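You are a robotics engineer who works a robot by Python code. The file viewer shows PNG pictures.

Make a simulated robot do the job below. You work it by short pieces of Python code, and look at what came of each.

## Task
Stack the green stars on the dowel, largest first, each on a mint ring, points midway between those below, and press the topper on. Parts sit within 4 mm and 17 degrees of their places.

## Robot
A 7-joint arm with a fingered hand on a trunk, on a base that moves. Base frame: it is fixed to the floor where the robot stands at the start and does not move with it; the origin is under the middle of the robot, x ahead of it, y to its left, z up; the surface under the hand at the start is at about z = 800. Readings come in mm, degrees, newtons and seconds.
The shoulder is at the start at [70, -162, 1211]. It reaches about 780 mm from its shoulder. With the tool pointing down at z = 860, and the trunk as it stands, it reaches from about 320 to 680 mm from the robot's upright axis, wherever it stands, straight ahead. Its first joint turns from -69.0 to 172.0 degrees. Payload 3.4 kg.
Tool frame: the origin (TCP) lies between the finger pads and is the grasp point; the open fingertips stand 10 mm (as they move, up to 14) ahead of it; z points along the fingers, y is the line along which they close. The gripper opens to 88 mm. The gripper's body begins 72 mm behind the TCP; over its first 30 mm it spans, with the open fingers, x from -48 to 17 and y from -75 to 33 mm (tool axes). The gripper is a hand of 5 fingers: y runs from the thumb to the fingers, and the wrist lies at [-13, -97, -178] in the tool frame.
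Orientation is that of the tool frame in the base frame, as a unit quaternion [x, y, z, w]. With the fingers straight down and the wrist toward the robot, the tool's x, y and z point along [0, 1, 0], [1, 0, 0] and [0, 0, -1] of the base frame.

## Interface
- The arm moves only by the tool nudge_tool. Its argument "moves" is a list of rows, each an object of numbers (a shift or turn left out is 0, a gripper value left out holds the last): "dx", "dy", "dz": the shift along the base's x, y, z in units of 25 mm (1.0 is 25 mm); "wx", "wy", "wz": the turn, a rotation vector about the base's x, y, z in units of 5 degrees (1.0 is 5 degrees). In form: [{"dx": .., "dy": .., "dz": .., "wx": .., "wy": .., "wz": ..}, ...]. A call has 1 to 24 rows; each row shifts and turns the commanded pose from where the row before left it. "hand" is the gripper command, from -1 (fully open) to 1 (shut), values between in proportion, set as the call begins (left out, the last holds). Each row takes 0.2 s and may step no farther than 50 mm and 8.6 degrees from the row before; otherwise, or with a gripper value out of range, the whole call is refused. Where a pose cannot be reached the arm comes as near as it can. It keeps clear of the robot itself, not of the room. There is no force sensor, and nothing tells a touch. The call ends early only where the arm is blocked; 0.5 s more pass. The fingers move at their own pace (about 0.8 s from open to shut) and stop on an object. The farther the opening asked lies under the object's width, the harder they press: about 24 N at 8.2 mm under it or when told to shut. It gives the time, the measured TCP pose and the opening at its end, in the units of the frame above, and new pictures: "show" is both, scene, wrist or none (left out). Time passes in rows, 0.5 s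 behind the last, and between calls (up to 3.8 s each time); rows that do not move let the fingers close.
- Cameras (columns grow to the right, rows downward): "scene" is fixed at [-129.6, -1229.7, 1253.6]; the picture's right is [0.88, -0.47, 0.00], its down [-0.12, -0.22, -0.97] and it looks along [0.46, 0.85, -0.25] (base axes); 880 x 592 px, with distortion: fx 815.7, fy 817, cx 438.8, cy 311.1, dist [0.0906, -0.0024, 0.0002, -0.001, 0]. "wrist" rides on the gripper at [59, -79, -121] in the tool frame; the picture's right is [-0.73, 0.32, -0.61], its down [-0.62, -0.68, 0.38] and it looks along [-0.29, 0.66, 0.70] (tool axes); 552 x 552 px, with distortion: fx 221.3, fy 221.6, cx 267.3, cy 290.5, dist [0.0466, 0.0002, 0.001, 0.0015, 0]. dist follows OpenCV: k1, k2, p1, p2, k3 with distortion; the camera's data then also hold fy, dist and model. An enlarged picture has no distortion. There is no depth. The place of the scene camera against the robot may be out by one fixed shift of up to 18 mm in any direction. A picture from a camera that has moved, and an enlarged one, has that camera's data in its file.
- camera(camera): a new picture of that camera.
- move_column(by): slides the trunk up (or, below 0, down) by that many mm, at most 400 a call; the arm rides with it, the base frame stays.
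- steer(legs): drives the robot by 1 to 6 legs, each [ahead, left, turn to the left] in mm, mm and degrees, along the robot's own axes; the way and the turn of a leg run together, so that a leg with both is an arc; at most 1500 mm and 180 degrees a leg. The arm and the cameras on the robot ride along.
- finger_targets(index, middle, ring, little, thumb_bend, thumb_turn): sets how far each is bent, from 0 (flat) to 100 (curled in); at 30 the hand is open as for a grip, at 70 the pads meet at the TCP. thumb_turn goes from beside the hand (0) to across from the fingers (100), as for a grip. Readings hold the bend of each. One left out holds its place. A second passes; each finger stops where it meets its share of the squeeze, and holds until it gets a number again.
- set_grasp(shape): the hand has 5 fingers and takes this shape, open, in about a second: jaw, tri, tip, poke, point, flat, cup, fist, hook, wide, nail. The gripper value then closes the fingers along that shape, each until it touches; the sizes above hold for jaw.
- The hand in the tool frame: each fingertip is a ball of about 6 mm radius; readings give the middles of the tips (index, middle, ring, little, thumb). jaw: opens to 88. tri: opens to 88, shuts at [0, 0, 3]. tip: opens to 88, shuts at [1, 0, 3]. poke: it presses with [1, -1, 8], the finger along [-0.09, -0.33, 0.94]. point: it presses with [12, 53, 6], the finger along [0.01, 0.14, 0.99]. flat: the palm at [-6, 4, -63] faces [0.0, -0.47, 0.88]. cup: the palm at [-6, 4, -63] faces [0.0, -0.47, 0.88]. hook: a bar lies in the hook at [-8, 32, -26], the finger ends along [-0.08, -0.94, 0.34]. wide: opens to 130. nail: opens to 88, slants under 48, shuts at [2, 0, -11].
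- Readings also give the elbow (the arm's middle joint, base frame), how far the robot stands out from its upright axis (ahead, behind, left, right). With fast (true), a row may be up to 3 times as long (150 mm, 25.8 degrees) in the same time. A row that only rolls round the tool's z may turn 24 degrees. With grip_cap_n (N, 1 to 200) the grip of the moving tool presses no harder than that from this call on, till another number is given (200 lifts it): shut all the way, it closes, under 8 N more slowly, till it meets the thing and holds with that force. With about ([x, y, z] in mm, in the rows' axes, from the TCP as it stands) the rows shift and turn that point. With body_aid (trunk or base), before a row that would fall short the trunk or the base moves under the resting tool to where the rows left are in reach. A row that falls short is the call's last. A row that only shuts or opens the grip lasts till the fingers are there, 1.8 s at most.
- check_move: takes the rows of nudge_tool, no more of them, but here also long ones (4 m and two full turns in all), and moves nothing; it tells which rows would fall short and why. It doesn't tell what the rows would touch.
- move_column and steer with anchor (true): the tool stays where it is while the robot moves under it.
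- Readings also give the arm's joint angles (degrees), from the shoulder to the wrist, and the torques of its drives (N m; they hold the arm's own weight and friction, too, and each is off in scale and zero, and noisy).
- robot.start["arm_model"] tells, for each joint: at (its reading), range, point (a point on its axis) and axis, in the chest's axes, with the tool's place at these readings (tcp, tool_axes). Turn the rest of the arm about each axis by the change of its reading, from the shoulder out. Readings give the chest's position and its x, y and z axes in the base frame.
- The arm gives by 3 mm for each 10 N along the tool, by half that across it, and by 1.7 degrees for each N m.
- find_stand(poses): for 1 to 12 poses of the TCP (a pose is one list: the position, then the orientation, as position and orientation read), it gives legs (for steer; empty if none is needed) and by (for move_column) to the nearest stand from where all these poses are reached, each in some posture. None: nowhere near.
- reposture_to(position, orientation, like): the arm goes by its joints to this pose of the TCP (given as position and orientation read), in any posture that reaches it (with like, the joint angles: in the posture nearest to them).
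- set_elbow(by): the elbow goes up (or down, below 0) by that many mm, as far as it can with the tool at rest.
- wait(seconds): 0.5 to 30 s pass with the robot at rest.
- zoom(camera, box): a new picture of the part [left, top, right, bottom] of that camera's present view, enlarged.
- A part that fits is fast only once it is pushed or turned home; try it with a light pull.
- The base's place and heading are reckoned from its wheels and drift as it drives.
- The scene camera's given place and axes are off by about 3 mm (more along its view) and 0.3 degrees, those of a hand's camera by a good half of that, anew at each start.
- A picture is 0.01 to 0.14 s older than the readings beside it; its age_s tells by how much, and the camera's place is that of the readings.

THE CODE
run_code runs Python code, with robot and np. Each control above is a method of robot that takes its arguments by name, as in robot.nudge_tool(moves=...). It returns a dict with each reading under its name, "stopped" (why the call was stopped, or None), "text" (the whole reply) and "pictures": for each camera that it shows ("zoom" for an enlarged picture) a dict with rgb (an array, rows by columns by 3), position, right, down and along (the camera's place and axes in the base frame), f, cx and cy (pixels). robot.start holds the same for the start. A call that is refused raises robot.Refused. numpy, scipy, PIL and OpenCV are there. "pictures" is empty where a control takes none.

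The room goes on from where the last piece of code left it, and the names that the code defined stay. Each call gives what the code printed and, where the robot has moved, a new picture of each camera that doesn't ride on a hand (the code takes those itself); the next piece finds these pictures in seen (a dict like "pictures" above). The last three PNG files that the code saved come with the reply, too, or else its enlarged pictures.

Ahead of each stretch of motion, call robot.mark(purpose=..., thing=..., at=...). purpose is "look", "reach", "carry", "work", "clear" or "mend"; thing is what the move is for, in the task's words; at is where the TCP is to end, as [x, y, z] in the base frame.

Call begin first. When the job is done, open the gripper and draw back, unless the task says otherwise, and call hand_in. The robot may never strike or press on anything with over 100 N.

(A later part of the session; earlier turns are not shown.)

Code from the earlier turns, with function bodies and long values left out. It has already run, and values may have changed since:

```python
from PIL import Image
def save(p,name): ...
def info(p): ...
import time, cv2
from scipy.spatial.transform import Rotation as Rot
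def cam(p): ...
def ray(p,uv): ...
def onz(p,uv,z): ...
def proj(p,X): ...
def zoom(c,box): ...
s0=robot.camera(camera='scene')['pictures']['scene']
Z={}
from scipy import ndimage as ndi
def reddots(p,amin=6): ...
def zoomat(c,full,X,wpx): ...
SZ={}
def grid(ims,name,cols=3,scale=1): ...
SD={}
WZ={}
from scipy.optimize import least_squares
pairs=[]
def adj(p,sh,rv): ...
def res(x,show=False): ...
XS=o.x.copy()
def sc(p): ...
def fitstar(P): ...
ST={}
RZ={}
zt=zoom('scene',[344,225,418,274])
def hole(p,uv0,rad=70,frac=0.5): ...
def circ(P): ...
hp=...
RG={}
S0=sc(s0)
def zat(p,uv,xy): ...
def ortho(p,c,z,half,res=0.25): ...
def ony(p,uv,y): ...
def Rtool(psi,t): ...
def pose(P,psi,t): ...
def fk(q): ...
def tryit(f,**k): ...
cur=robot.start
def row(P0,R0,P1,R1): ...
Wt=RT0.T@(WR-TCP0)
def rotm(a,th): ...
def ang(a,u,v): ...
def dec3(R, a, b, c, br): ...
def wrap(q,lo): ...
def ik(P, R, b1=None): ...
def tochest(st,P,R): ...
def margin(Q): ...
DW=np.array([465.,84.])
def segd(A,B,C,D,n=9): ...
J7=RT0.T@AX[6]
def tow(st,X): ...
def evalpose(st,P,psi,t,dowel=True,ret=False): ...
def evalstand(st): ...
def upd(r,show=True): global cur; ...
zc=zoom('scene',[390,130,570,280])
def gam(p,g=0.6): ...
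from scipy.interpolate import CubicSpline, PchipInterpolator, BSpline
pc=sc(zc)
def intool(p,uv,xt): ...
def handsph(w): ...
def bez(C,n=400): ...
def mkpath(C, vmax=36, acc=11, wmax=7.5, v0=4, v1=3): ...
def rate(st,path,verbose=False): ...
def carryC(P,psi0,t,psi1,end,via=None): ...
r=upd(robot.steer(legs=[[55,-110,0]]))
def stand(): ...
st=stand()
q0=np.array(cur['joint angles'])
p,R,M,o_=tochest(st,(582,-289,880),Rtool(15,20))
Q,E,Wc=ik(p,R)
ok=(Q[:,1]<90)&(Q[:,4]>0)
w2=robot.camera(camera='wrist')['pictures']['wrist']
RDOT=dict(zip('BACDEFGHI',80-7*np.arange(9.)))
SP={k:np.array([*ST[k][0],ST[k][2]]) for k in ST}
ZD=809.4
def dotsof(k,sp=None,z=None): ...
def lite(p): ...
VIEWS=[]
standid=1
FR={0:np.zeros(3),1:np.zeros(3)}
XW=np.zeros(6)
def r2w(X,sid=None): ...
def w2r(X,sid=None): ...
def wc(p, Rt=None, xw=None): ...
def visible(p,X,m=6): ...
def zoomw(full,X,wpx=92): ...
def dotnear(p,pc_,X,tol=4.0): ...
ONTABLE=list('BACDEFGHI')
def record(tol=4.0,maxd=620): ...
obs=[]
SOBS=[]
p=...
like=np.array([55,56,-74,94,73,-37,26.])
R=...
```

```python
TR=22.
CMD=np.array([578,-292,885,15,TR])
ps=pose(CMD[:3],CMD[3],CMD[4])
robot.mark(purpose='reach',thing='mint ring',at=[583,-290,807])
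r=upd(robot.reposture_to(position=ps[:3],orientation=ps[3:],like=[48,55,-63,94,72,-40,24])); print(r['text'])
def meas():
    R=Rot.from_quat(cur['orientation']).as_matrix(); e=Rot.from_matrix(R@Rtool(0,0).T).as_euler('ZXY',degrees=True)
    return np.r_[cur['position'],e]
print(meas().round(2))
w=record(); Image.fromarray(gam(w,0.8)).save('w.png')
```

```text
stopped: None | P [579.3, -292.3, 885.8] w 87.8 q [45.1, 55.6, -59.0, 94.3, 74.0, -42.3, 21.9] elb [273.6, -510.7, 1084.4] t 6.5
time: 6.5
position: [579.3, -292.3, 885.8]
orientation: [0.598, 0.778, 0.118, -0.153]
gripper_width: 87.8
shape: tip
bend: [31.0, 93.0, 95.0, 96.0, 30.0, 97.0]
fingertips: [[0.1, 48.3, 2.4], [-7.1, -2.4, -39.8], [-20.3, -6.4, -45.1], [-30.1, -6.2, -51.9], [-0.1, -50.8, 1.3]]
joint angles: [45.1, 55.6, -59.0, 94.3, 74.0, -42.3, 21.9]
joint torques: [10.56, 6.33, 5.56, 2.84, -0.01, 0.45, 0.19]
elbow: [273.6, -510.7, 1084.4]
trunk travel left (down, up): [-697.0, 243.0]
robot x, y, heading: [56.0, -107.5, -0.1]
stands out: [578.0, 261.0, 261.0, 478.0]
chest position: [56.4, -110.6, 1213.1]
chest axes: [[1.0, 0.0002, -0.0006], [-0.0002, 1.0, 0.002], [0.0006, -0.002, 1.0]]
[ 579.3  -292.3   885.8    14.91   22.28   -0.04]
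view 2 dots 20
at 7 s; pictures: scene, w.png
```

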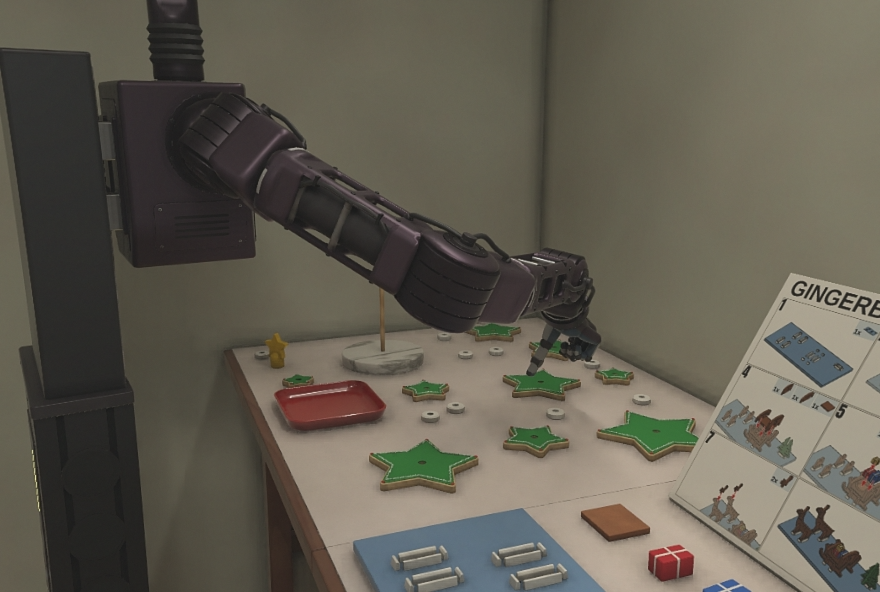

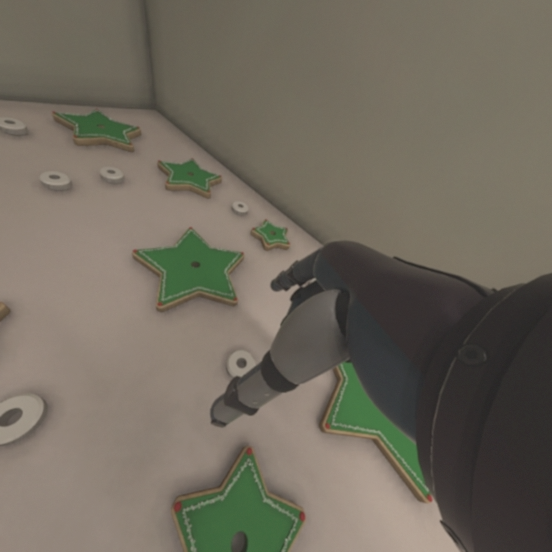

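```python
KS=list('BACDEFGHI')
def nrm(p,uv):
    c,v=ray(p,uv); return v[0]
def prep():
    for V in VIEWS:
        if 'd' not in V or len(V['d'])!=len(V['obs']):
            V['d']=np.array([nrm(p,uv) for p,uv,_ in V['obs']]).reshape(-1,3)
            V['c']=np.array(V['obs'][0][0]['position']) if V['obs'] else None
SDIR=np.array([nrm(p,uv) for p,uv,_ in SOBS]); SC0=np.array(s0['position'])
def angres(d,c,X):
    v=X-c; v/=np.linalg.norm(v,axis=1,keepdims=True); return np.cross(d,v)
def bundle(verbose=True):
    global XS,XW,ZD,RSC
    prep(); VV=[V for V in VIEWS if V['obs']]; sids=sorted(set(V['sid'] for V in VV)-{0}); nv=len(VV)
    def unpack(x):
        i=0; xs=x[:6]; xw=x[6:12]; zd=x[12]; rs=x[13]; sp=x[14:41].reshape(9,3); i=41
        fr={0:np.zeros(3)}
        for s in sids: fr[s]=x[i:i+3]; i+=3
        return xs,xw,zd,rs,sp,fr,x[i:].reshape(nv,6)
    kidx=lambda obs:(np.array([KS.index(o[2][0]) for o in obs]),np.array([o[2][1] for o in obs]))
    SI=kidx(SOBS); VI=[kidx(V['obs']) for V in VV]
    def pts(sp,zd,rs,I):
        k,j=I; a=np.radians(sp[k,2]+72*j); r=(80-7*k)*(1+rs/100)
        return np.c_[sp[k,0]+r*np.cos(a),sp[k,1]+r*np.sin(a),np.full(len(k),zd)]
    def f(x,parts=False):
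        xs,xw,zd,rs,sp,fr,nz=unpack(x); out=[]
        M=Rot.from_rotvec(np.radians(xs[3:6])).as_matrix()
        out.append(angres(SDIR@M.T,SC0+xs[:3],pts(sp,zd,rs,SI)).ravel()/1.0e-4)
        for V,I,n in zip(VV,VI,nz):
            X=pts(sp,zd,rs,I); f_=fr[V['sid']]; Mz=Rot.from_euler('z',f_[2],degrees=True).as_matrix()
            X=(X-[465+f_[0],84+f_[1],0])@Mz+[465,84,0]
            Mn=Rot.from_rotvec(np.radians(n[3:])).as_matrix(); Mw=Rot.from_rotvec(np.radians(V['R']@xw[3:])).as_matrix()
            c=V['P']+Mn@(V['c']+V['R']@xw[:3]-V['P'])+n[:3]
            out.append(angres(V['d']@(Mn@Mw).T,c,X).ravel()/5e-4)
        if parts: return [np.sqrt((o**2).mean()).round(2) for o in out]
        out+=[xs[:3]/9,xs[3:6]/0.3,xw[:3]/1.8,xw[3:]/0.18,[rs/1.0],(nz[:,:3]/0.5).ravel(),(nz[:,3:]/0.12).ravel()]+[fr[s]/[6,6,1] for s in sids]
        return np.concatenate(out)
    x0=np.r_[XS[:6],XW,ZD,0,np.array([SP[k] for k in KS]).ravel(),np.array([FR[s] for s in sids]).ravel(),np.array([V.get('n',np.zeros(6)) for V in VV]).ravel()]
    o=least_squares(f,x0,loss='soft_l1',f_scale=2.5)
    xs,xw,zd,rs,sp,fr,nz=unpack(o.x); XS=xs.copy(); XW=xw.copy(); ZD=zd; RSC=rs
    for k,s in zip(KS,sp): SP[k]=s.copy()
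    FR.update({s:v.copy() for s,v in fr.items()})
    for V,n in zip(VV,nz): V['n']=n.copy()
    sd=np.sqrt(np.diag(np.linalg.inv(o.jac.T@o.jac)))
    if verbose:
        print('XS',xs.round(2),'XW',xw.round(2),'+-',sd[6:12].round(2),'ZD',round(zd,2),'+-',sd[12].round(2),'rs',round(rs,2))
        print('FR',{s:v.round(2) for s,v in fr.items()},'rms',f(o.x,True)[-6:]); print('noise',nz[-4:].round(2))
bundle()
def wcv(p,V=None):
    V=VIEWS[-1] if V is None else V; q=wc(p,V['R']); n=V.get('n',np.zeros(6)); Mn=Rot.from_rotvec(np.radians(n[3:])).as_matrix()
    return adj(q,V['P']+Mn@(q['position']-V['P'])+n[:3]-q['position'],n[3:])
ZR=ZD-0.8
for k in RZ:
    c=hole(RZ[k],np.array(hp[k])/0.6,55,0.6); RG[k]=circ(onz(sc(RZ[k]),c,ZR))[0]
print({k:w2r([*v,0])[:2].round(1) for k,v in RG.items()})
ims=[]
for k in ('r7','r8'):
    X=w2r([*RG[k],ZR]); p=zoomw(w,X); im=gam(p,0.8).copy()
    for rr,zz in ((5.15,ZR),(12.3,ZR),(14,ZR-1.7),(14,ZR-8.3)):
        a=np.linspace(0,2*np.pi,40); uv=proj(wcv(p),np.c_[X[0]+rr*np.cos(a),X[1]+rr*np.sin(a),np.full(40,zz)])
        for u in uv: cv2.circle(im,tuple(int(round(t)) for t in u),1,(255,0,0),-1)
    ims.append(im)
grid(ims,'g.png',2)
```

```text
XS [ 5.54  4.02  7.99  0.27 -0.12 -0.18] XW [-1.4   0.3   0.77  0.06 -0.11  0.03] +- [1.56 1.64 1.45 0.08 0.07 0.13] ZD 812.36 +- 2.07 rs -0.89
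FR {0: array([0., 0., 0.]), 1: array([-0.99,  3.25,  0.12])} rms [np.float64(0.67), np.float64(0.32), np.float64(0.33), np.float64(0.35)]
noise [[-0.01 -0.03  1.05 -0.04 -0.07  0.01]
 [-0.01 -0.12 -0.72 -0.03  0.06 -0.04]
 [ 0.    0.14 -0.2   0.03  0.04  0.03]]
{'r1': array([280.4, 208.7]), 'r2': array([636.1, 152.7]), 'r3': array([612.4,  27.6]), 'r4': array([673.7,  18.1]), 'r5': array([ 783.3, -129.4]), 'r6': array([ 736.9, -308.6]), 'r7': array([ 581.5, -293.6]), 'r8': array([ 460.5, -201.4]), 'r9': array([ 409.2, -215.3])}
at 7 s; pictures: g.png
```

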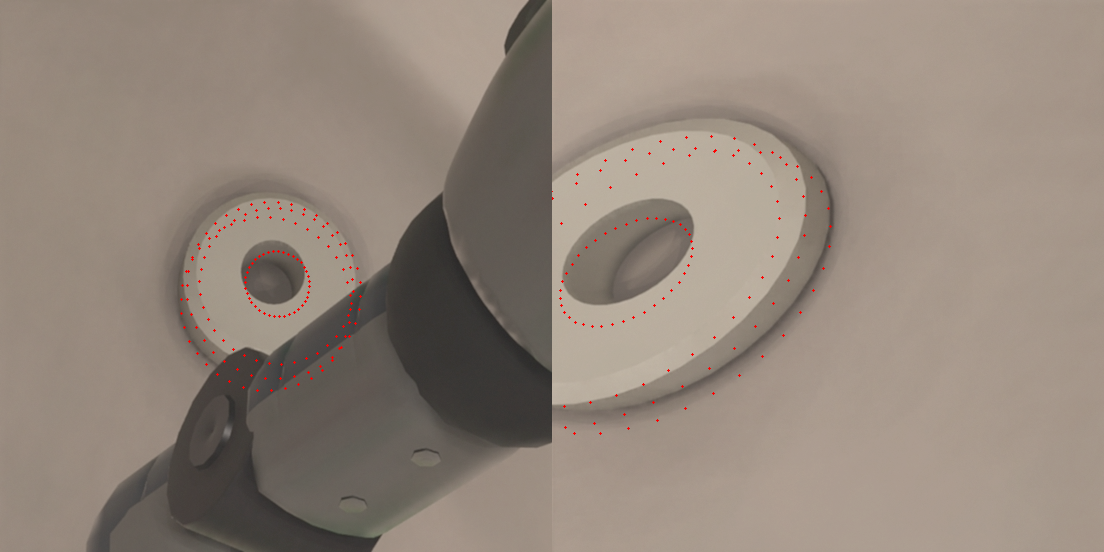

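```python
ZR=ZD-1.5
for k in RZ:
    c=hole(RZ[k],np.array(hp[k])/0.6,55,0.6); RG[k]=circ(onz(sc(RZ[k]),c,ZR))[0]
X=w2r([*RG['r7'],ZR]); p=zoomw(w,X); c=hole(p,proj(wcv(p),X),50,0.75); cc,rr=circ(onz(wcv(p),c,ZR)); print(X,cc,rr*2)
def torows(path):
    return [row(a[:3],Rtool(*a[3:5]),b[:3],Rtool(*b[3:5])) for a,b in zip(path[:-1],path[1:])]
def chk(path):
    rows=torows(path)
    r=tryit(robot.check_move,moves=rows[:24]); return r.get('would fall short',r['text'].split('\n')[0])
def run(path,hold=0,**kw):
    global CMD
    path=np.array(path); assert np.allclose(path[0],CMD,atol=1e-6),(path[0],CMD)
    rows=torows(path)+[dict(dx=0)]*hold; assert len(rows)<=24,len(rows)
    r=upd(robot.nudge_tool(moves=rows,**kw)); CMD=path[-1].copy()
    print('   err',(meas()[:5]-CMD).round(2),'tips',r['fingertips'][0],r['fingertips'][4],'bend',r['bend'])
    if r['stopped']: print(r['text']); raise RuntimeError('stopped')
    return r
def hv(wd): return float(np.clip(1-wd/44,-1,1))
def tcpfor(Xc,psi,t,off):  # TCP that puts tool point off at Xc
    return np.array(Xc,float)-Rtool(psi,t)@np.array(off,float)
tgt=tcpfor([*cc,820],15,TR,[0.3,-0.5,6.5])
pa=mkpath([CMD,[*tgt[:2],850,15,TR],[*tgt,15,TR]]); print(len(pa),chk(pa))
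robot.mark(purpose='reach',thing='mint ring',at=[float(tgt[0]),float(tgt[1]),813.])
r=run(pa,hand=hv(44))
w=record(); X=w2r([*RG['r7'],ZR])
p=zoomw(w,X,140); s=zoomat('scene',S0,r2w(X),74)
grid([gam(p,0.8),gam(s,0.8)],'g.png',2)
```

```text
[ 582.63962237 -292.18182434  810.86039872] [ 582.78792423 -291.85892177] 10.3337325794696
6 every row is in reach
stopped: None | P [584.7, -292.8, 825.3] w 43.1 q [42.3, 51.0, -62.2, 84.3, 76.9, -35.3, 13.6] elb [281.2, -495.6, 1059.2] t 7.9
   err [ 0.73  1.55 -0.61 -0.12  0.3 ] tips [0.5, 28.4, 2.9] [0.4, -27.7, 1.9] bend [50.0, 93.0, 95.0, 96.0, 51.0, 100.0]
view 3 dots 22
at 8 s; pictures: scene, g.png
```

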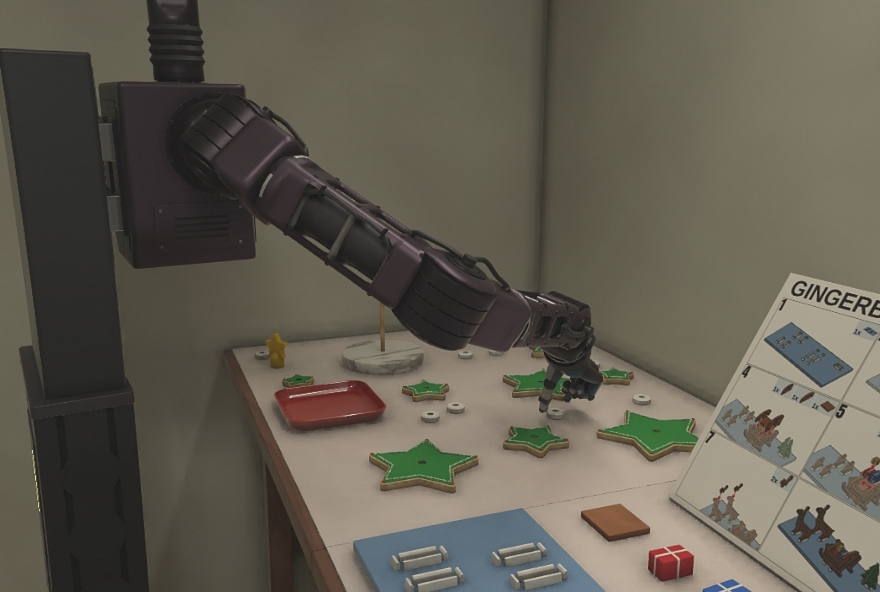

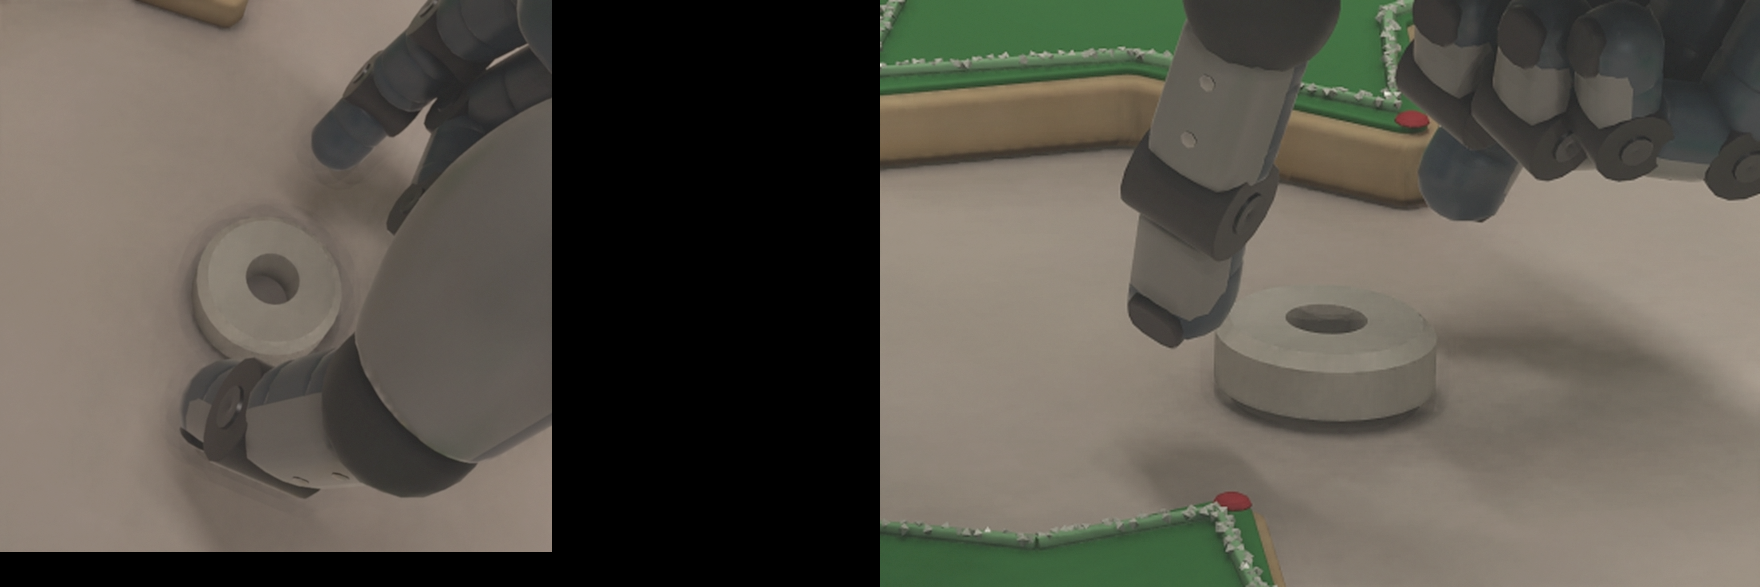

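```python
bundle(); ZR=ZD-1.5
def Rcur(): return Rot.from_quat(cur['orientation']).as_matrix()
def t2r(X,V=None):
    # tool point -> robot frame, with the view's noise estimate
    V=VIEWS[-1] if V is None else V; n=V.get('n',np.zeros(6))
    return V['P']+n[:3]+np.array(X,float)@(Rot.from_rotvec(np.radians(n[3:])).as_matrix()@V['R']).T
def drawball(im,pc_,X,r,col=(255,0,0)):
    c,R,K,d=cam(pc_); v=X-c; v/=np.linalg.norm(v); a=np.cross(v,R[0]); a/=np.linalg.norm(a); b=np.cross(v,a)
    t=np.linspace(0,2*np.pi,36)[:,None]
    for u in proj(pc_,X+r*(np.cos(t)*a+np.sin(t)*b)): cv2.circle(im,tuple(int(round(k)) for k in u),1,col,-1)
def drawcirc(im,pc_,X,r,col=(255,255,0),n=40):
    a=np.linspace(0,2*np.pi,n)
    for u in proj(pc_,np.c_[X[0]+r*np.cos(a),X[1]+r*np.sin(a),np.full(n,X[2])]): cv2.circle(im,tuple(int(round(k)) for k in u),1,col,-1)
p=zoomw(w,X,140); c=hole(p,proj(wcv(p),X),40,0.75); cc,rr=circ(onz(wcv(p),c,ZR)); print(cc,rr*2)
for k in RZ:
    c=hole(RZ[k],np.array(hp[k])/0.6,55,0.6); RG[k]=circ(onz(sc(RZ[k]),c,ZR))[0]
print(w2r([*RG['r7'],ZR]))
pi_=zoomw(w,t2r(cur['fingertips'][0]),46); pt_=zoomw(w,t2r(cur['fingertips'][4]),46)
ims=[]
for q in (pi_,pt_):
    im=gam(q,0.6).copy()
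    for j in (0,4): drawball(im,wcv(q),t2r(cur['fingertips'][j]),6)
    ims.append(im)
grid(ims,'g.png',2)
im=gam(s,0.7).copy()
for j in (0,4): drawball(im,sc(s),r2w(t2r(cur['fingertips'][j])),6)
Xw=r2w([*cc,ZR]); drawcirc(im,sc(s),Xw,5.15); drawcirc(im,sc(s),Xw-[0,0,1.7],14);drawcirc(im,sc(s),Xw-[0,0,8.3],14); drawcirc(im,sc(s),Xw-[0,0,10],12.3)
Image.fromarray(cv2.resize(im,None,fx=1.6,fy=1.6)).save('g2.png')
```

```text
XS [ 5.69  3.44  7.94  0.28 -0.12 -0.15] XW [-1.65  0.15  0.52  0.06 -0.07 -0.01] +- [1.57 1.61 1.4  0.07 0.06 0.13] ZD 812.39 +- 1.8 rs -0.89
FR {0: array([0., 0., 0.]), 1: array([-0.91,  3.12,  0.13])} rms [np.float64(0.7), np.float64(0.3), np.float64(0.31), np.float64(0.32), np.float64(0.39)]
noise [[-0.01 -0.03  1.07 -0.06 -0.07  0.01]
 [-0.12 -0.09 -0.76 -0.03  0.06 -0.06]
 [-0.06  0.52 -0.32  0.01  0.04  0.02]
 [ 0.18 -0.39  0.13  0.06 -0.02  0.05]]
[ 582.86335432 -291.64091742] 10.446175711647918
[ 582.42825344 -292.03689785  810.89117677]
at 8 s; pictures: g.png, g2.png
```

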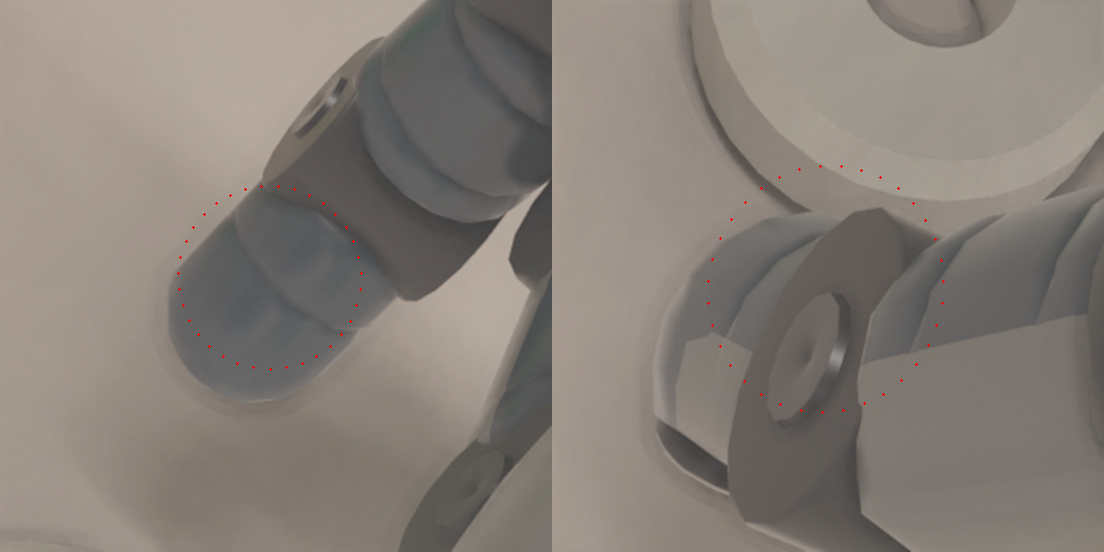

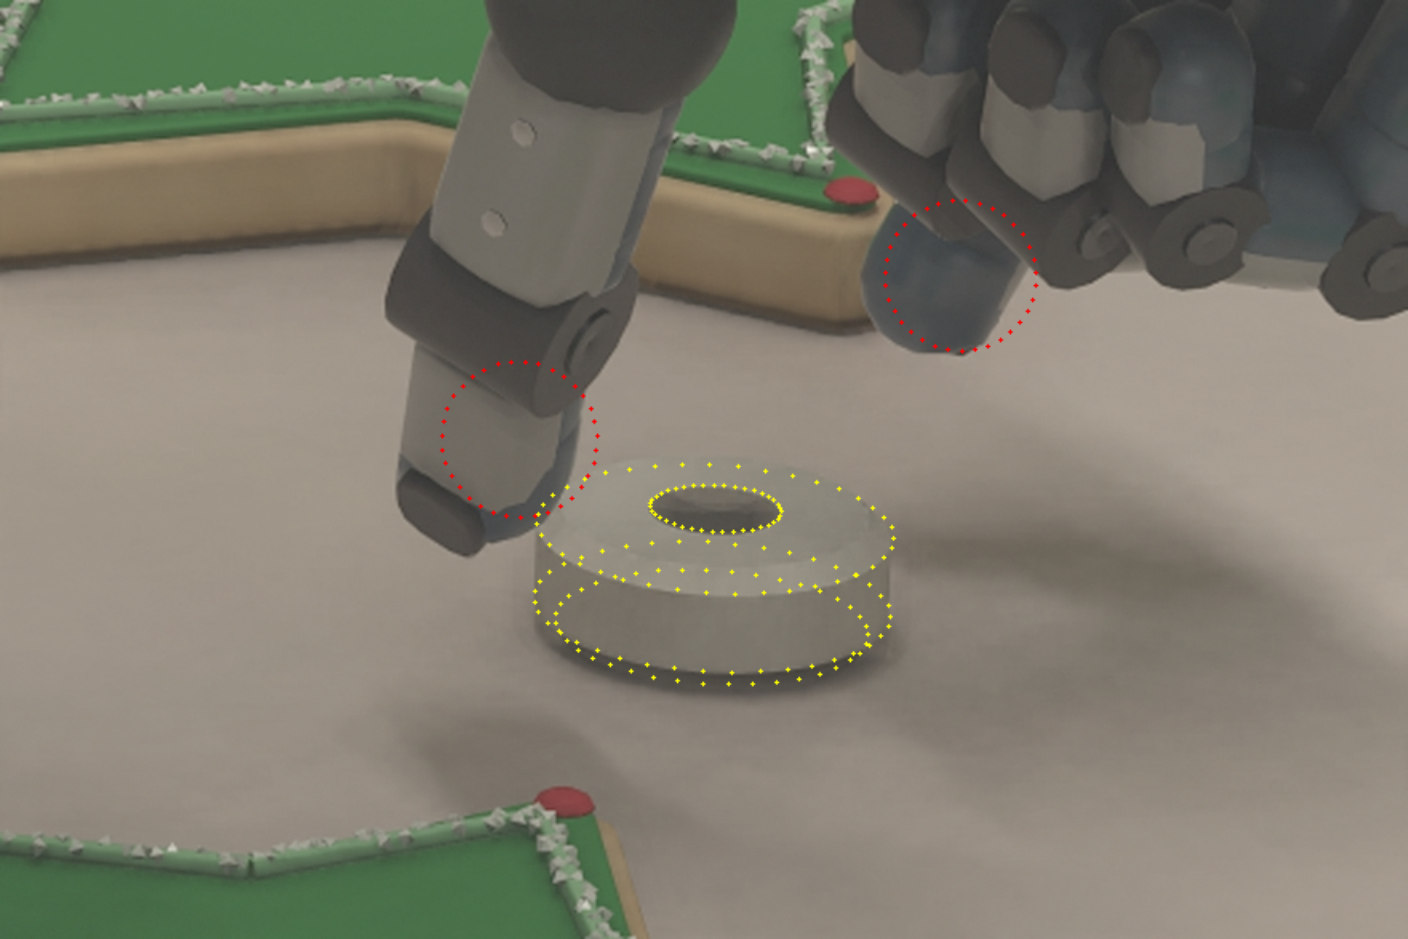

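```python
TOBS=[(3,'w',lite(pi_),(257,312),np.array(cur['fingertips'][0]),0.4),
      (3,'w',lite(pt_),(236,340),np.array(cur['fingertips'][4]),1.0),
      (3,'s',lite(s),(936/1.6,281/1.6),np.array(cur['fingertips'][0]),0.4),
      (3,'s',lite(s),(492/1.6,460/1.6),np.array(cur['fingertips'][4]),0.6)]
import inspect
def bundle(verbose=True):
    global XS,XW,ZD,RSC
    prep(); IV=[i for i,V in enumerate(VIEWS) if V['obs']]; VV=[VIEWS[i] for i in IV]; sids=sorted(set(V['sid'] for V in VV)-{0}); nv=len(VV)
    def unpack(x):
        i=0; xs=x[:6]; xw=x[6:12]; zd=x[12]; rs=x[13]; sp=x[14:41].reshape(9,3); i=41
        fr={0:np.zeros(3)}
        for s in sids: fr[s]=x[i:i+3]; i+=3
        return xs,xw,zd,rs,sp,fr,x[i:].reshape(nv,6)
    kidx=lambda obs:(np.array([KS.index(o[2][0]) for o in obs]),np.array([o[2][1] for o in obs]))
    SI=kidx(SOBS); VI=[kidx(V['obs']) for V in VV]
    TD=[nrm(t[2],t[3]) for t in TOBS]
    def pts(sp,zd,rs,I):
        k,j=I; a=np.radians(sp[k,2]+72*j); r=(80-7*k)*(1+rs/100)
        return np.c_[sp[k,0]+r*np.cos(a),sp[k,1]+r*np.sin(a),np.full(len(k),zd)]
    def f(x,parts=False):
        xs,xw,zd,rs,sp,fr,nz=unpack(x); out=[]; keep={}
        M=Rot.from_rotvec(np.radians(xs[3:6])).as_matrix()
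        out.append(angres(SDIR@M.T,SC0+xs[:3],pts(sp,zd,rs,SI)).ravel()/1.0e-4)
        MN=Rot.from_rotvec(np.radians(nz[:,3:])).as_matrix(); Mw0=Rot.from_rotvec(np.radians(xw[3:])).as_matrix()
        MZ={s:rotm([0,0,1],np.radians(v[2])) for s,v in fr.items()}
        for iv,V,I,n,Mn in zip(IV,VV,VI,nz,MN):
            X=pts(sp,zd,rs,I); f_=fr[V['sid']]; Mz=MZ[V['sid']]
            X=(X-[465+f_[0],84+f_[1],0])@Mz+[465,84,0]
            Mw=V['R']@Mw0@V['R'].T
            c=V['P']+Mn@(V['c']+V['R']@xw[:3]-V['P'])+n[:3]
            out.append(angres(V['d']@(Mn@Mw).T,c,X).ravel()/5e-4); keep[iv]=(Mn,Mw,c,n,Mz,f_)
        tr=[]
        for (iv,cn,_,_,Xt,sg),d in zip(TOBS,TD):
            Mn,Mw,c,n,Mz,f_=keep[iv]; V=VIEWS[iv]; X=V['P']+n[:3]+Mn@V['R']@Xt
            if cn=='w': tr.append(np.cross(Mn@Mw@d,X-c)/sg)
            else: tr.append(np.cross(M@d,Mz@(X-[465,84,0])+[465+f_[0],84+f_[1],0]-SC0-xs[:3])/sg)
        out+=tr
        if parts: return [float(np.sqrt((o**2).mean()).round(2)) for o in out]
        out+=[xs[:3]/9,xs[3:6]/0.3,xw[:3]/1.8,xw[3:]/0.18,[rs/1.0],(nz[:,:3]/0.5).ravel(),(nz[:,3:]/0.12).ravel()]+[fr[s]/[6,6,1] for s in sids]
        return np.concatenate(out)
    x0=np.r_[XS[:6],XW,ZD,RSC,np.array([SP[k] for k in KS]).ravel(),np.array([FR[s] for s in sids]).ravel(),np.array([V.get('n',np.zeros(6)) for V in VV]).ravel()]
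    o=least_squares(f,x0,loss='soft_l1',f_scale=2.5,ftol=1e-5)
    xs,xw,zd,rs,sp,fr,nz=unpack(o.x); XS=xs.copy(); XW=xw.copy(); ZD=zd; RSC=rs
    for i,(k,s) in enumerate(zip(KS,sp)): SP[k]=s.copy(); RDOT[k]=(80-7*i)*(1+rs/100)
    FR.update({s:v.copy() for s,v in fr.items()})
    for V,n in zip(VV,nz): V['n']=n.copy()
    sd=np.sqrt(np.diag(np.linalg.inv(o.jac.T@o.jac)))
    if verbose:
        print('XS',xs.round(2),'XW',xw.round(2),'+-',sd[6:12].round(2),'ZD',round(zd,2),'+-',sd[12].round(2),'rs',round(rs,2))
        print('FR',{s:v.round(2) for s,v in fr.items()},'rms',f(o.x,True)[-8:]); print('noise',nz[-3:].round(2))
bundle(); ZR=ZD-1.5; ZT=ZR-10
c=hole(p,proj(wcv(p),X),40,0.75); cc,rr=circ(onz(wcv(p),c,ZR)); print(cc,rr*2,ZT)
print('tips',t2r(cur['fingertips'][0]).round(2),t2r(cur['fingertips'][4]).round(2),CMD)
```

```text
XS [ 8.24  2.38  8.47  0.28 -0.12 -0.13] XW [-1.63  2.89  0.13  0.07 -0.07 -0.04] +- [0.37 0.51 0.5  0.07 0.06 0.12] ZD 812.51 +- 0.62 rs -0.79
FR {0: array([0., 0., 0.]), 1: array([-0.61,  2.76,  0.11])} rms [0.31, 0.31, 0.32, 0.39, 0.36, 0.4, 0.61, 0.79]
noise [[-0.14  0.14 -0.66 -0.02  0.06 -0.05]
 [-0.05  0.39 -0.36  0.    0.04  0.02]
 [ 0.19 -0.53  0.04  0.05 -0.02  0.06]]
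[ 585.90629817 -291.40874182] 10.948969308081029 801.0096623287512
tips [ 611.92 -284.47  822.81] [ 557.85 -299.44  823.78] [ 583.97308858 -294.35016369  825.91431308   15.           22.        ]
at 8 s; pictures: none, as the robot has not moved
```

```python
def edgecirc(p,pc_,X,r0,sign=1,Rm=None,span=2.2,iters=3,fixr=False,chan=None,angs=None,ret=False):
    # fit a circle of radius ~r0 about X in the plane with axes Rm[:,0],Rm[:,1]; sign +1: brighter outside
    Rm=np.eye(3) if Rm is None else Rm; X=np.array(X,float).copy()
    im=p['rgb'].astype(np.float32); im=im.mean(2) if chan is None else im@np.array(chan,np.float32)
    im=ndi.gaussian_filter(im,1.2); a=np.linspace(0,2*np.pi,72,endpoint=False) if angs is None else np.radians(angs); r=r0
    for it in range(iters):
        rs=r+np.linspace(-span,span,61); D=np.cos(a)[:,None]*Rm[:,0]+np.sin(a)[:,None]*Rm[:,1]
        P=X+rs[None,:,None]*D[:,None,:]; uv=proj(pc_,P.reshape(-1,3)).reshape(len(a),len(rs),2)
        v=ndi.map_coordinates(im,[uv[...,1],uv[...,0]],order=1,mode='nearest'); g=sign*np.gradient(v,axis=1)
        g=ndi.gaussian_filter1d(g,1,axis=1); j=g.argmax(1); st_=g.max(1); re=rs[j]; ok=st_>0.3*np.median(st_)
        E=np.c_[re*np.cos(a),re*np.sin(a)][ok]
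        oo=least_squares(lambda x:np.linalg.norm(E-x[:2],axis=1)-(r0 if fixr else x[2]),[0,0,r],loss='cauchy',f_scale=0.12)
        X=X+Rm[:,:2]@oo.x[:2]; r=r0 if fixr else oo.x[2]; span=max(0.8,span*0.55)
    inl=float((np.abs(oo.fun)<0.25).sum()/len(a))
    return X,r,inl
Xr,rr,inl=edgecirc(p,wcv(p),[*cc,ZR],5.15); print(Xr,rr,inl)
def mid(): return (np.array(cur['fingertips'][0])+np.array(cur['fingertips'][4]))/2
d=np.r_[Xr[:2],ZT+6.5]-t2r(mid()); print(d)
pa=mkpath([CMD,CMD+[d[0],d[1],d[2]*0.5,0,0],CMD+[*d,0,0]]); 
robot.mark(purpose='reach',thing='mint ring',at=[float(a) for a in pa[-1,:3]])
r=run(pa)
r=run([CMD],hold=1,hand=1,grip_cap_n=8)
w=record(); p=zoomw(w,Xr,110); s=zoomat('scene',S0,r2w(Xr),74)
grid([gam(p,0.8),gam(s,0.8)],'g.png',2)
```

```text
[ 585.54762774 -291.06140071  811.00966233] 5.129415620300607 1.0
[  0.66611557   0.89475315 -15.78528284]
stopped: None | P [585.4, -292.3, 810.2] w 43.1 q [41.3, 49.4, -62.3, 81.6, 77.8, -33.9, 11.1] elb [281.2, -486.3, 1051.4] t 8.6
   err [ 0.76  1.16  0.07 -0.18  0.39] tips [0.5, 28.4, 2.9] [0.4, -27.7, 1.9] bend [50.0, 93.0, 95.0, 96.0, 51.0, 100.0]
stopped: None | P [585.3, -292.3, 810.0] w 24.3 q [41.3, 49.4, -62.4, 81.6, 77.6, -34.0, 11.2] elb [281.2, -486.3, 1051.4] t 10.2
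   err [ 0.66  1.16 -0.13 -0.12  0.3 ] tips [1.3, 16.1, 3.4] [1.0, -18.0, 1.7] bend [60.0, 95.0, 96.0, 97.0, 60.0, 100.0]
view 4 dots 22
at 10 s; pictures: scene, g.png
```

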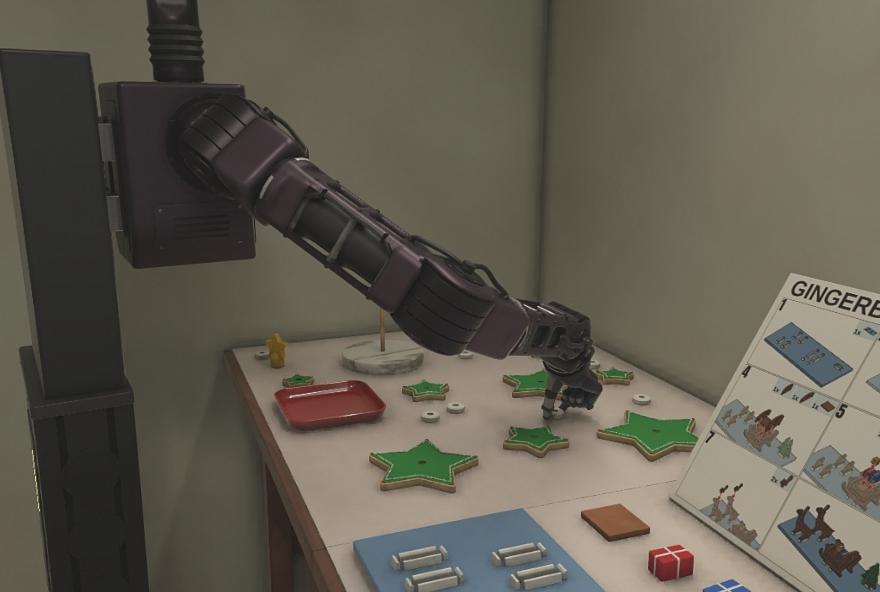

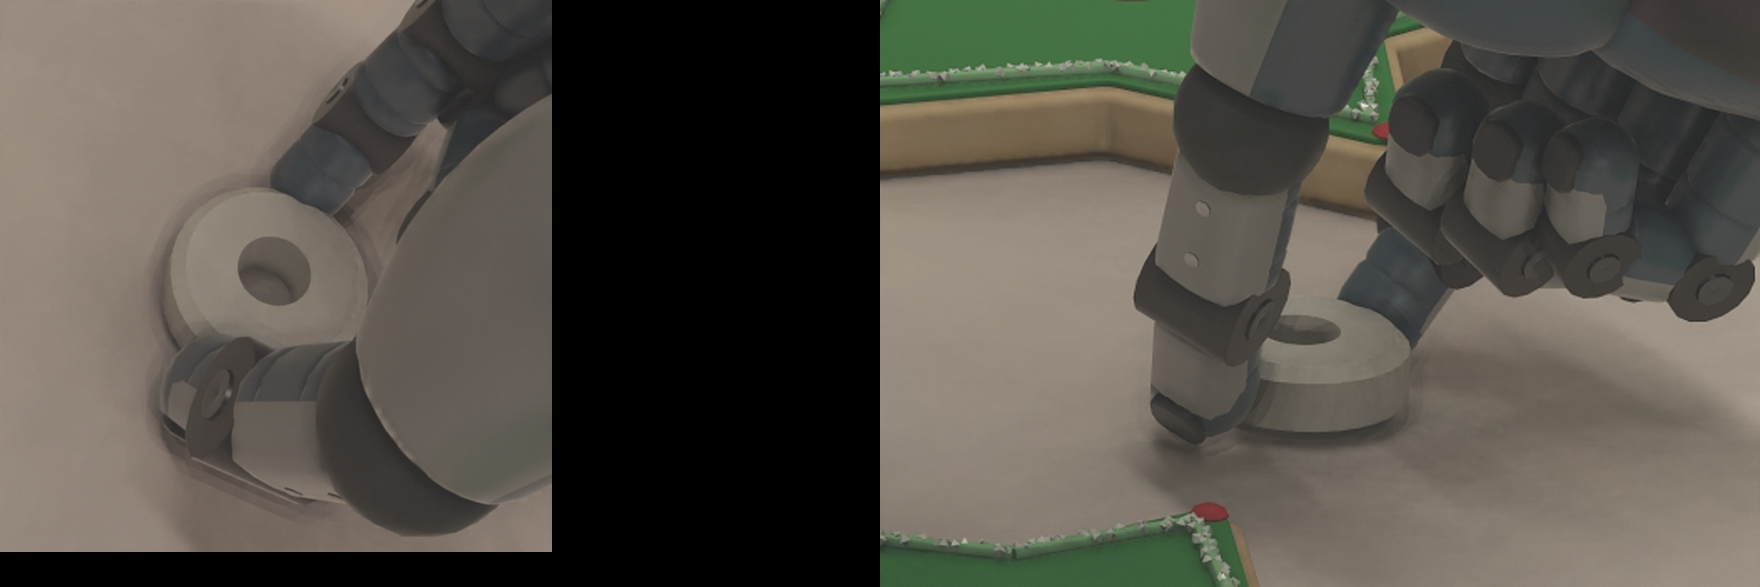

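```python
bundle(False); ZR=ZD-1.5; ZT=ZR-10; S0=sc(s0)
Xr,rr,inl=edgecirc(p,wcv(p),[Xr[0]-2,Xr[1]-0.5,ZR],5.15); print(Xr,rr,inl)
def r2t(X,V=None):
    V=VIEWS[-1] if V is None else V; n=V.get('n',np.zeros(6))
    return (np.array(X,float)-V['P']-n[:3])@(Rot.from_rotvec(np.radians(n[3:])).as_matrix()@V['R'])
HT=r2t(Xr); print('hole top in tool',HT)
pb=sc(Z['b'])
P=onz(pb,[(72,385),(130,423),(200,438),(300,444),(400,438),(480,421),(540,395)],ZT); print(circ(P), onz(pb,(315.5,302),ZT+20))
DWw=onz(pb,(315.5,302),ZT+20)[:2]; TIPw=zat(sc(zt),(436,143),DWw); TIP=w2r(TIPw); print(TIPw,TIP)
DW=TIP[:2].copy(); DTOP=TIP[2]
st=stand()
psi=42.
e=tcpfor([*TIP[:2],TIP[2]+10+14],psi,TR,HT); side=np.array([np.sin(np.radians(psi)),-np.cos(np.radians(psi)),0])
C=[CMD,CMD+[0,0,50,0,0],[560,-150,1040,32,TR],[*(e+side*60),psi,TR],[*(e+side*26),psi,TR]]
pa=mkpath(C); print(len(pa),rate(st,pa),chk(pa))
test=np.array([CMD,pa[5],pa[10],pa[-1],[*e,psi,TR],[*e[:2],830,psi,TR]]); print(chk(test))
```

```text
[ 585.19358586 -291.00775676  811.39095384] 5.161950590022104 1.0
hole top in tool [ 2.59145651  1.23335415 -1.16506633]
(array([469.8072288 ,  86.60285761]), np.float64(75.44258653450656)) [470.70388053  87.7440204  821.39095384]
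[ 470.60742832   87.78745311 1031.85078774] [ 471.46968046   85.27615918 1031.85078774]
18 29.262539157532103 every row is in reach
every row is in reach
at 10 s; pictures: scene
```

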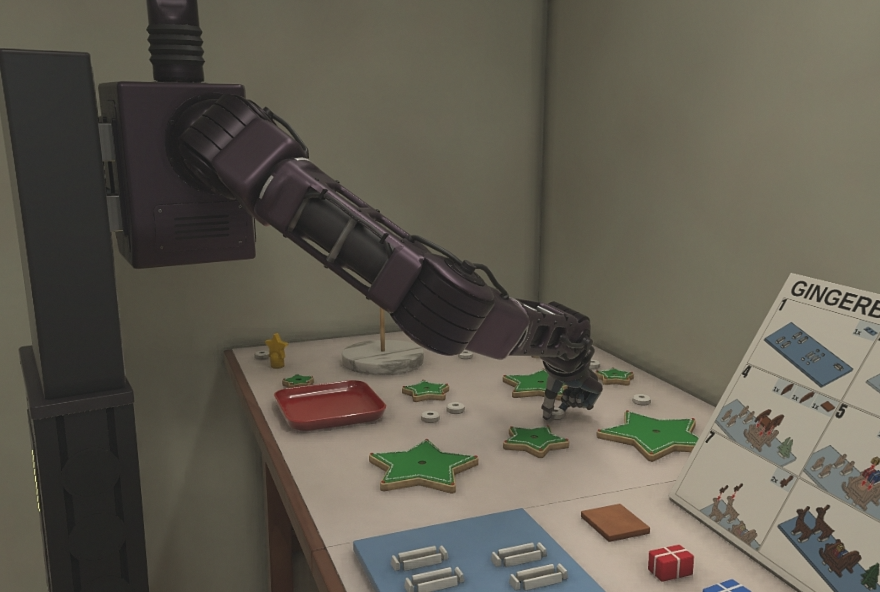

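```python
robot.mark(purpose='carry',thing='mint ring',at=[float(e[0]),float(e[1]),830.])
r=run(pa)
w=record(); bundle(False)
p=zoomw(w,TIP+[5,-5,8],120); s=zoomat('scene',S0,TIPw+[10,-10,15],100)
Image.fromarray(gam(w,0.8)).save('w.png')
grid([gam(p,0.8),gam(s,0.8)],'g.png',2)
```

```text
stopped: None | P [490.2, 64.1, 1053.8] w 22.4 q [75.9, 12.3, -72.5, 102.7, 65.8, -66.3, 53.1] elb [425.2, -308.8, 1142.8] t 14.0
   err [0.93 0.43 0.   0.05 0.35] tips [0.6, 16.7, 3.2] [0.2, -18.4, 2.5] bend [59.0, 99.0, 100.0, 100.0, 60.0, 100.0]
view 5 dots 7
at 14 s; pictures: scene, w.png, g.png
```

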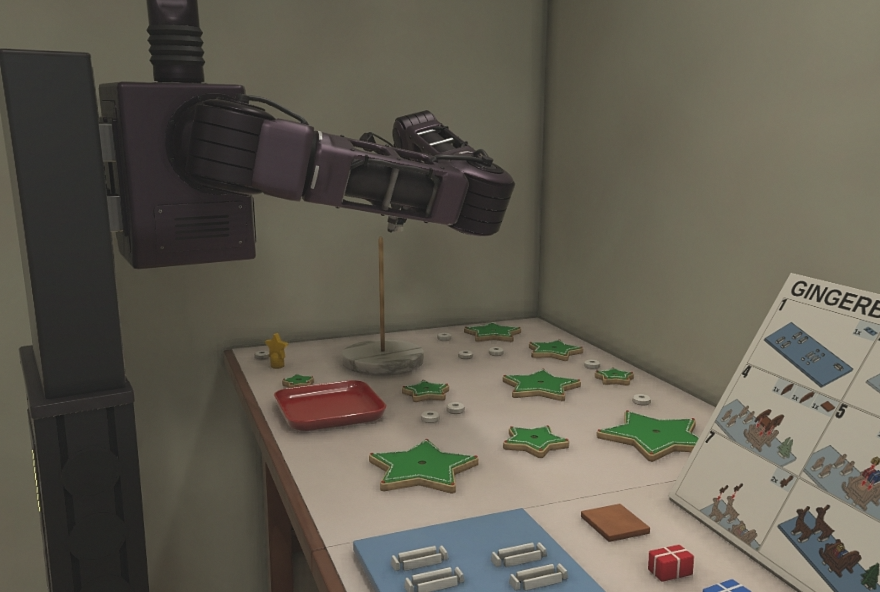

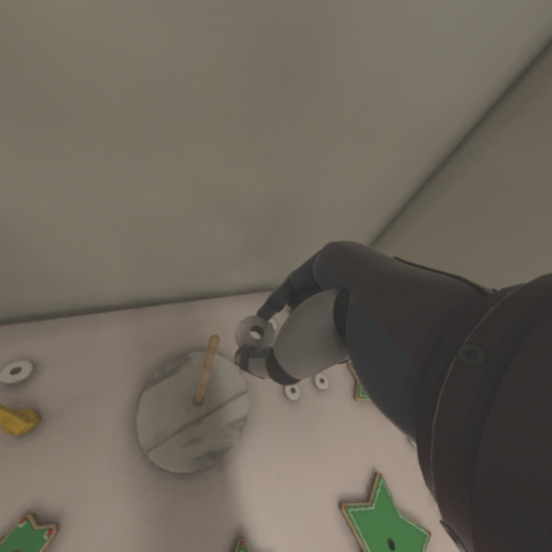

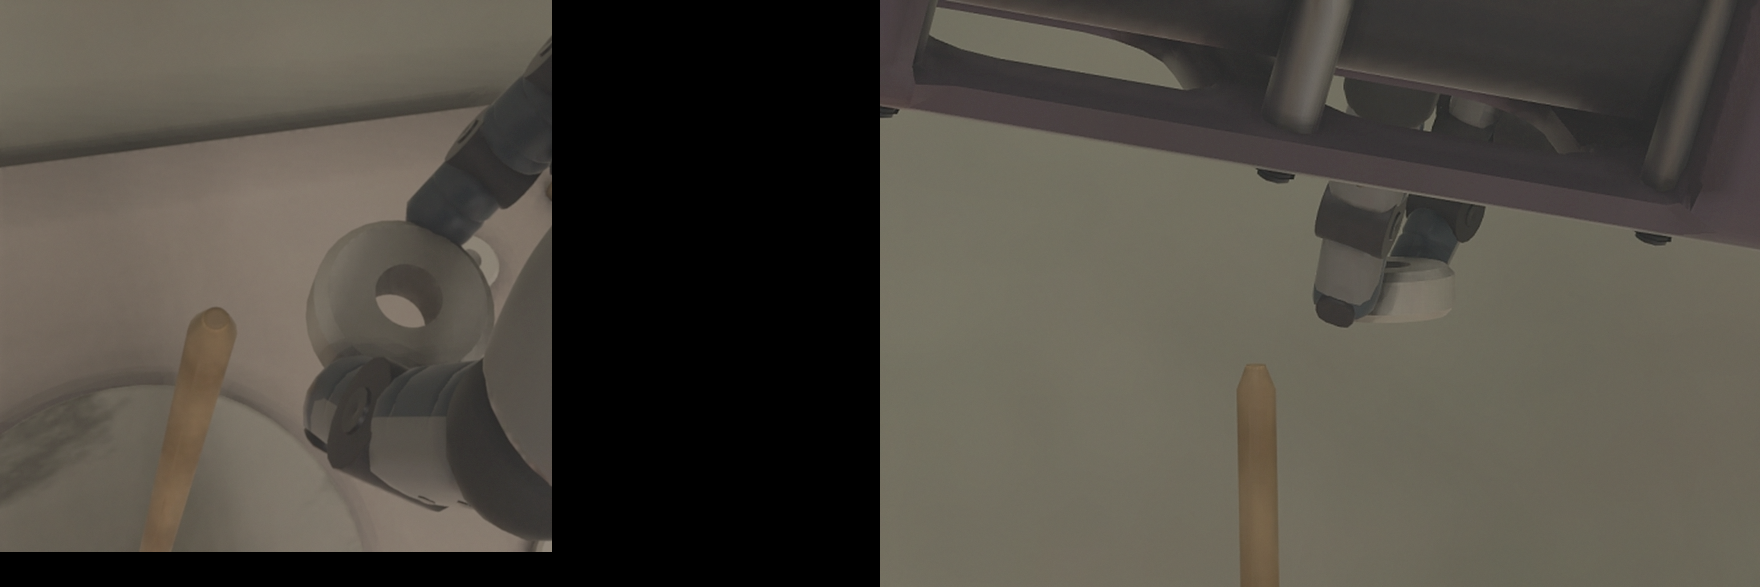

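```python
Xh=t2r(HT)
pt=zoomw(w,TIP,40); pr=zoomw(w,Xh,56); sr=zoomat('scene',S0,r2w(Xh)-[0,0,5],40)
im1=gam(pt,0.7).copy(); drawcirc(im1,wcv(pt),TIP,2,(255,0,0)); drawcirc(im1,wcv(pt),TIP-[0,0,5.2],4,(255,0,0))
def drawring(im,pc_,X,n,col=(255,0,0)):
    n=n/np.linalg.norm(n); a=np.cross(n,[0,1,0.]); a/=np.linalg.norm(a); b=np.cross(n,a); t=np.linspace(0,2*np.pi,48)[:,None]
    for r_,h in ((5.15,0),(12.3,0),(14,1.7),(14,8.3),(5.15,10)):
        for u in proj(pc_,X-n*h+r_*(np.cos(t)*a+np.sin(t)*b)): cv2.circle(im,tuple(int(round(k)) for k in u),1,col,-1)
im2=gam(pr,0.7).copy(); drawring(im2,wcv(pr),Xh,np.array([0,0,1.]))
im3=gam(sr,0.7).copy(); drawring(im3,sc(sr),r2w(Xh),np.array([0,0,1.]))
grid([im1,im2],'g.png',2); Image.fromarray(im3).save('g2.png')
```

```text
at 14 s; pictures: g.png, g2.png
```

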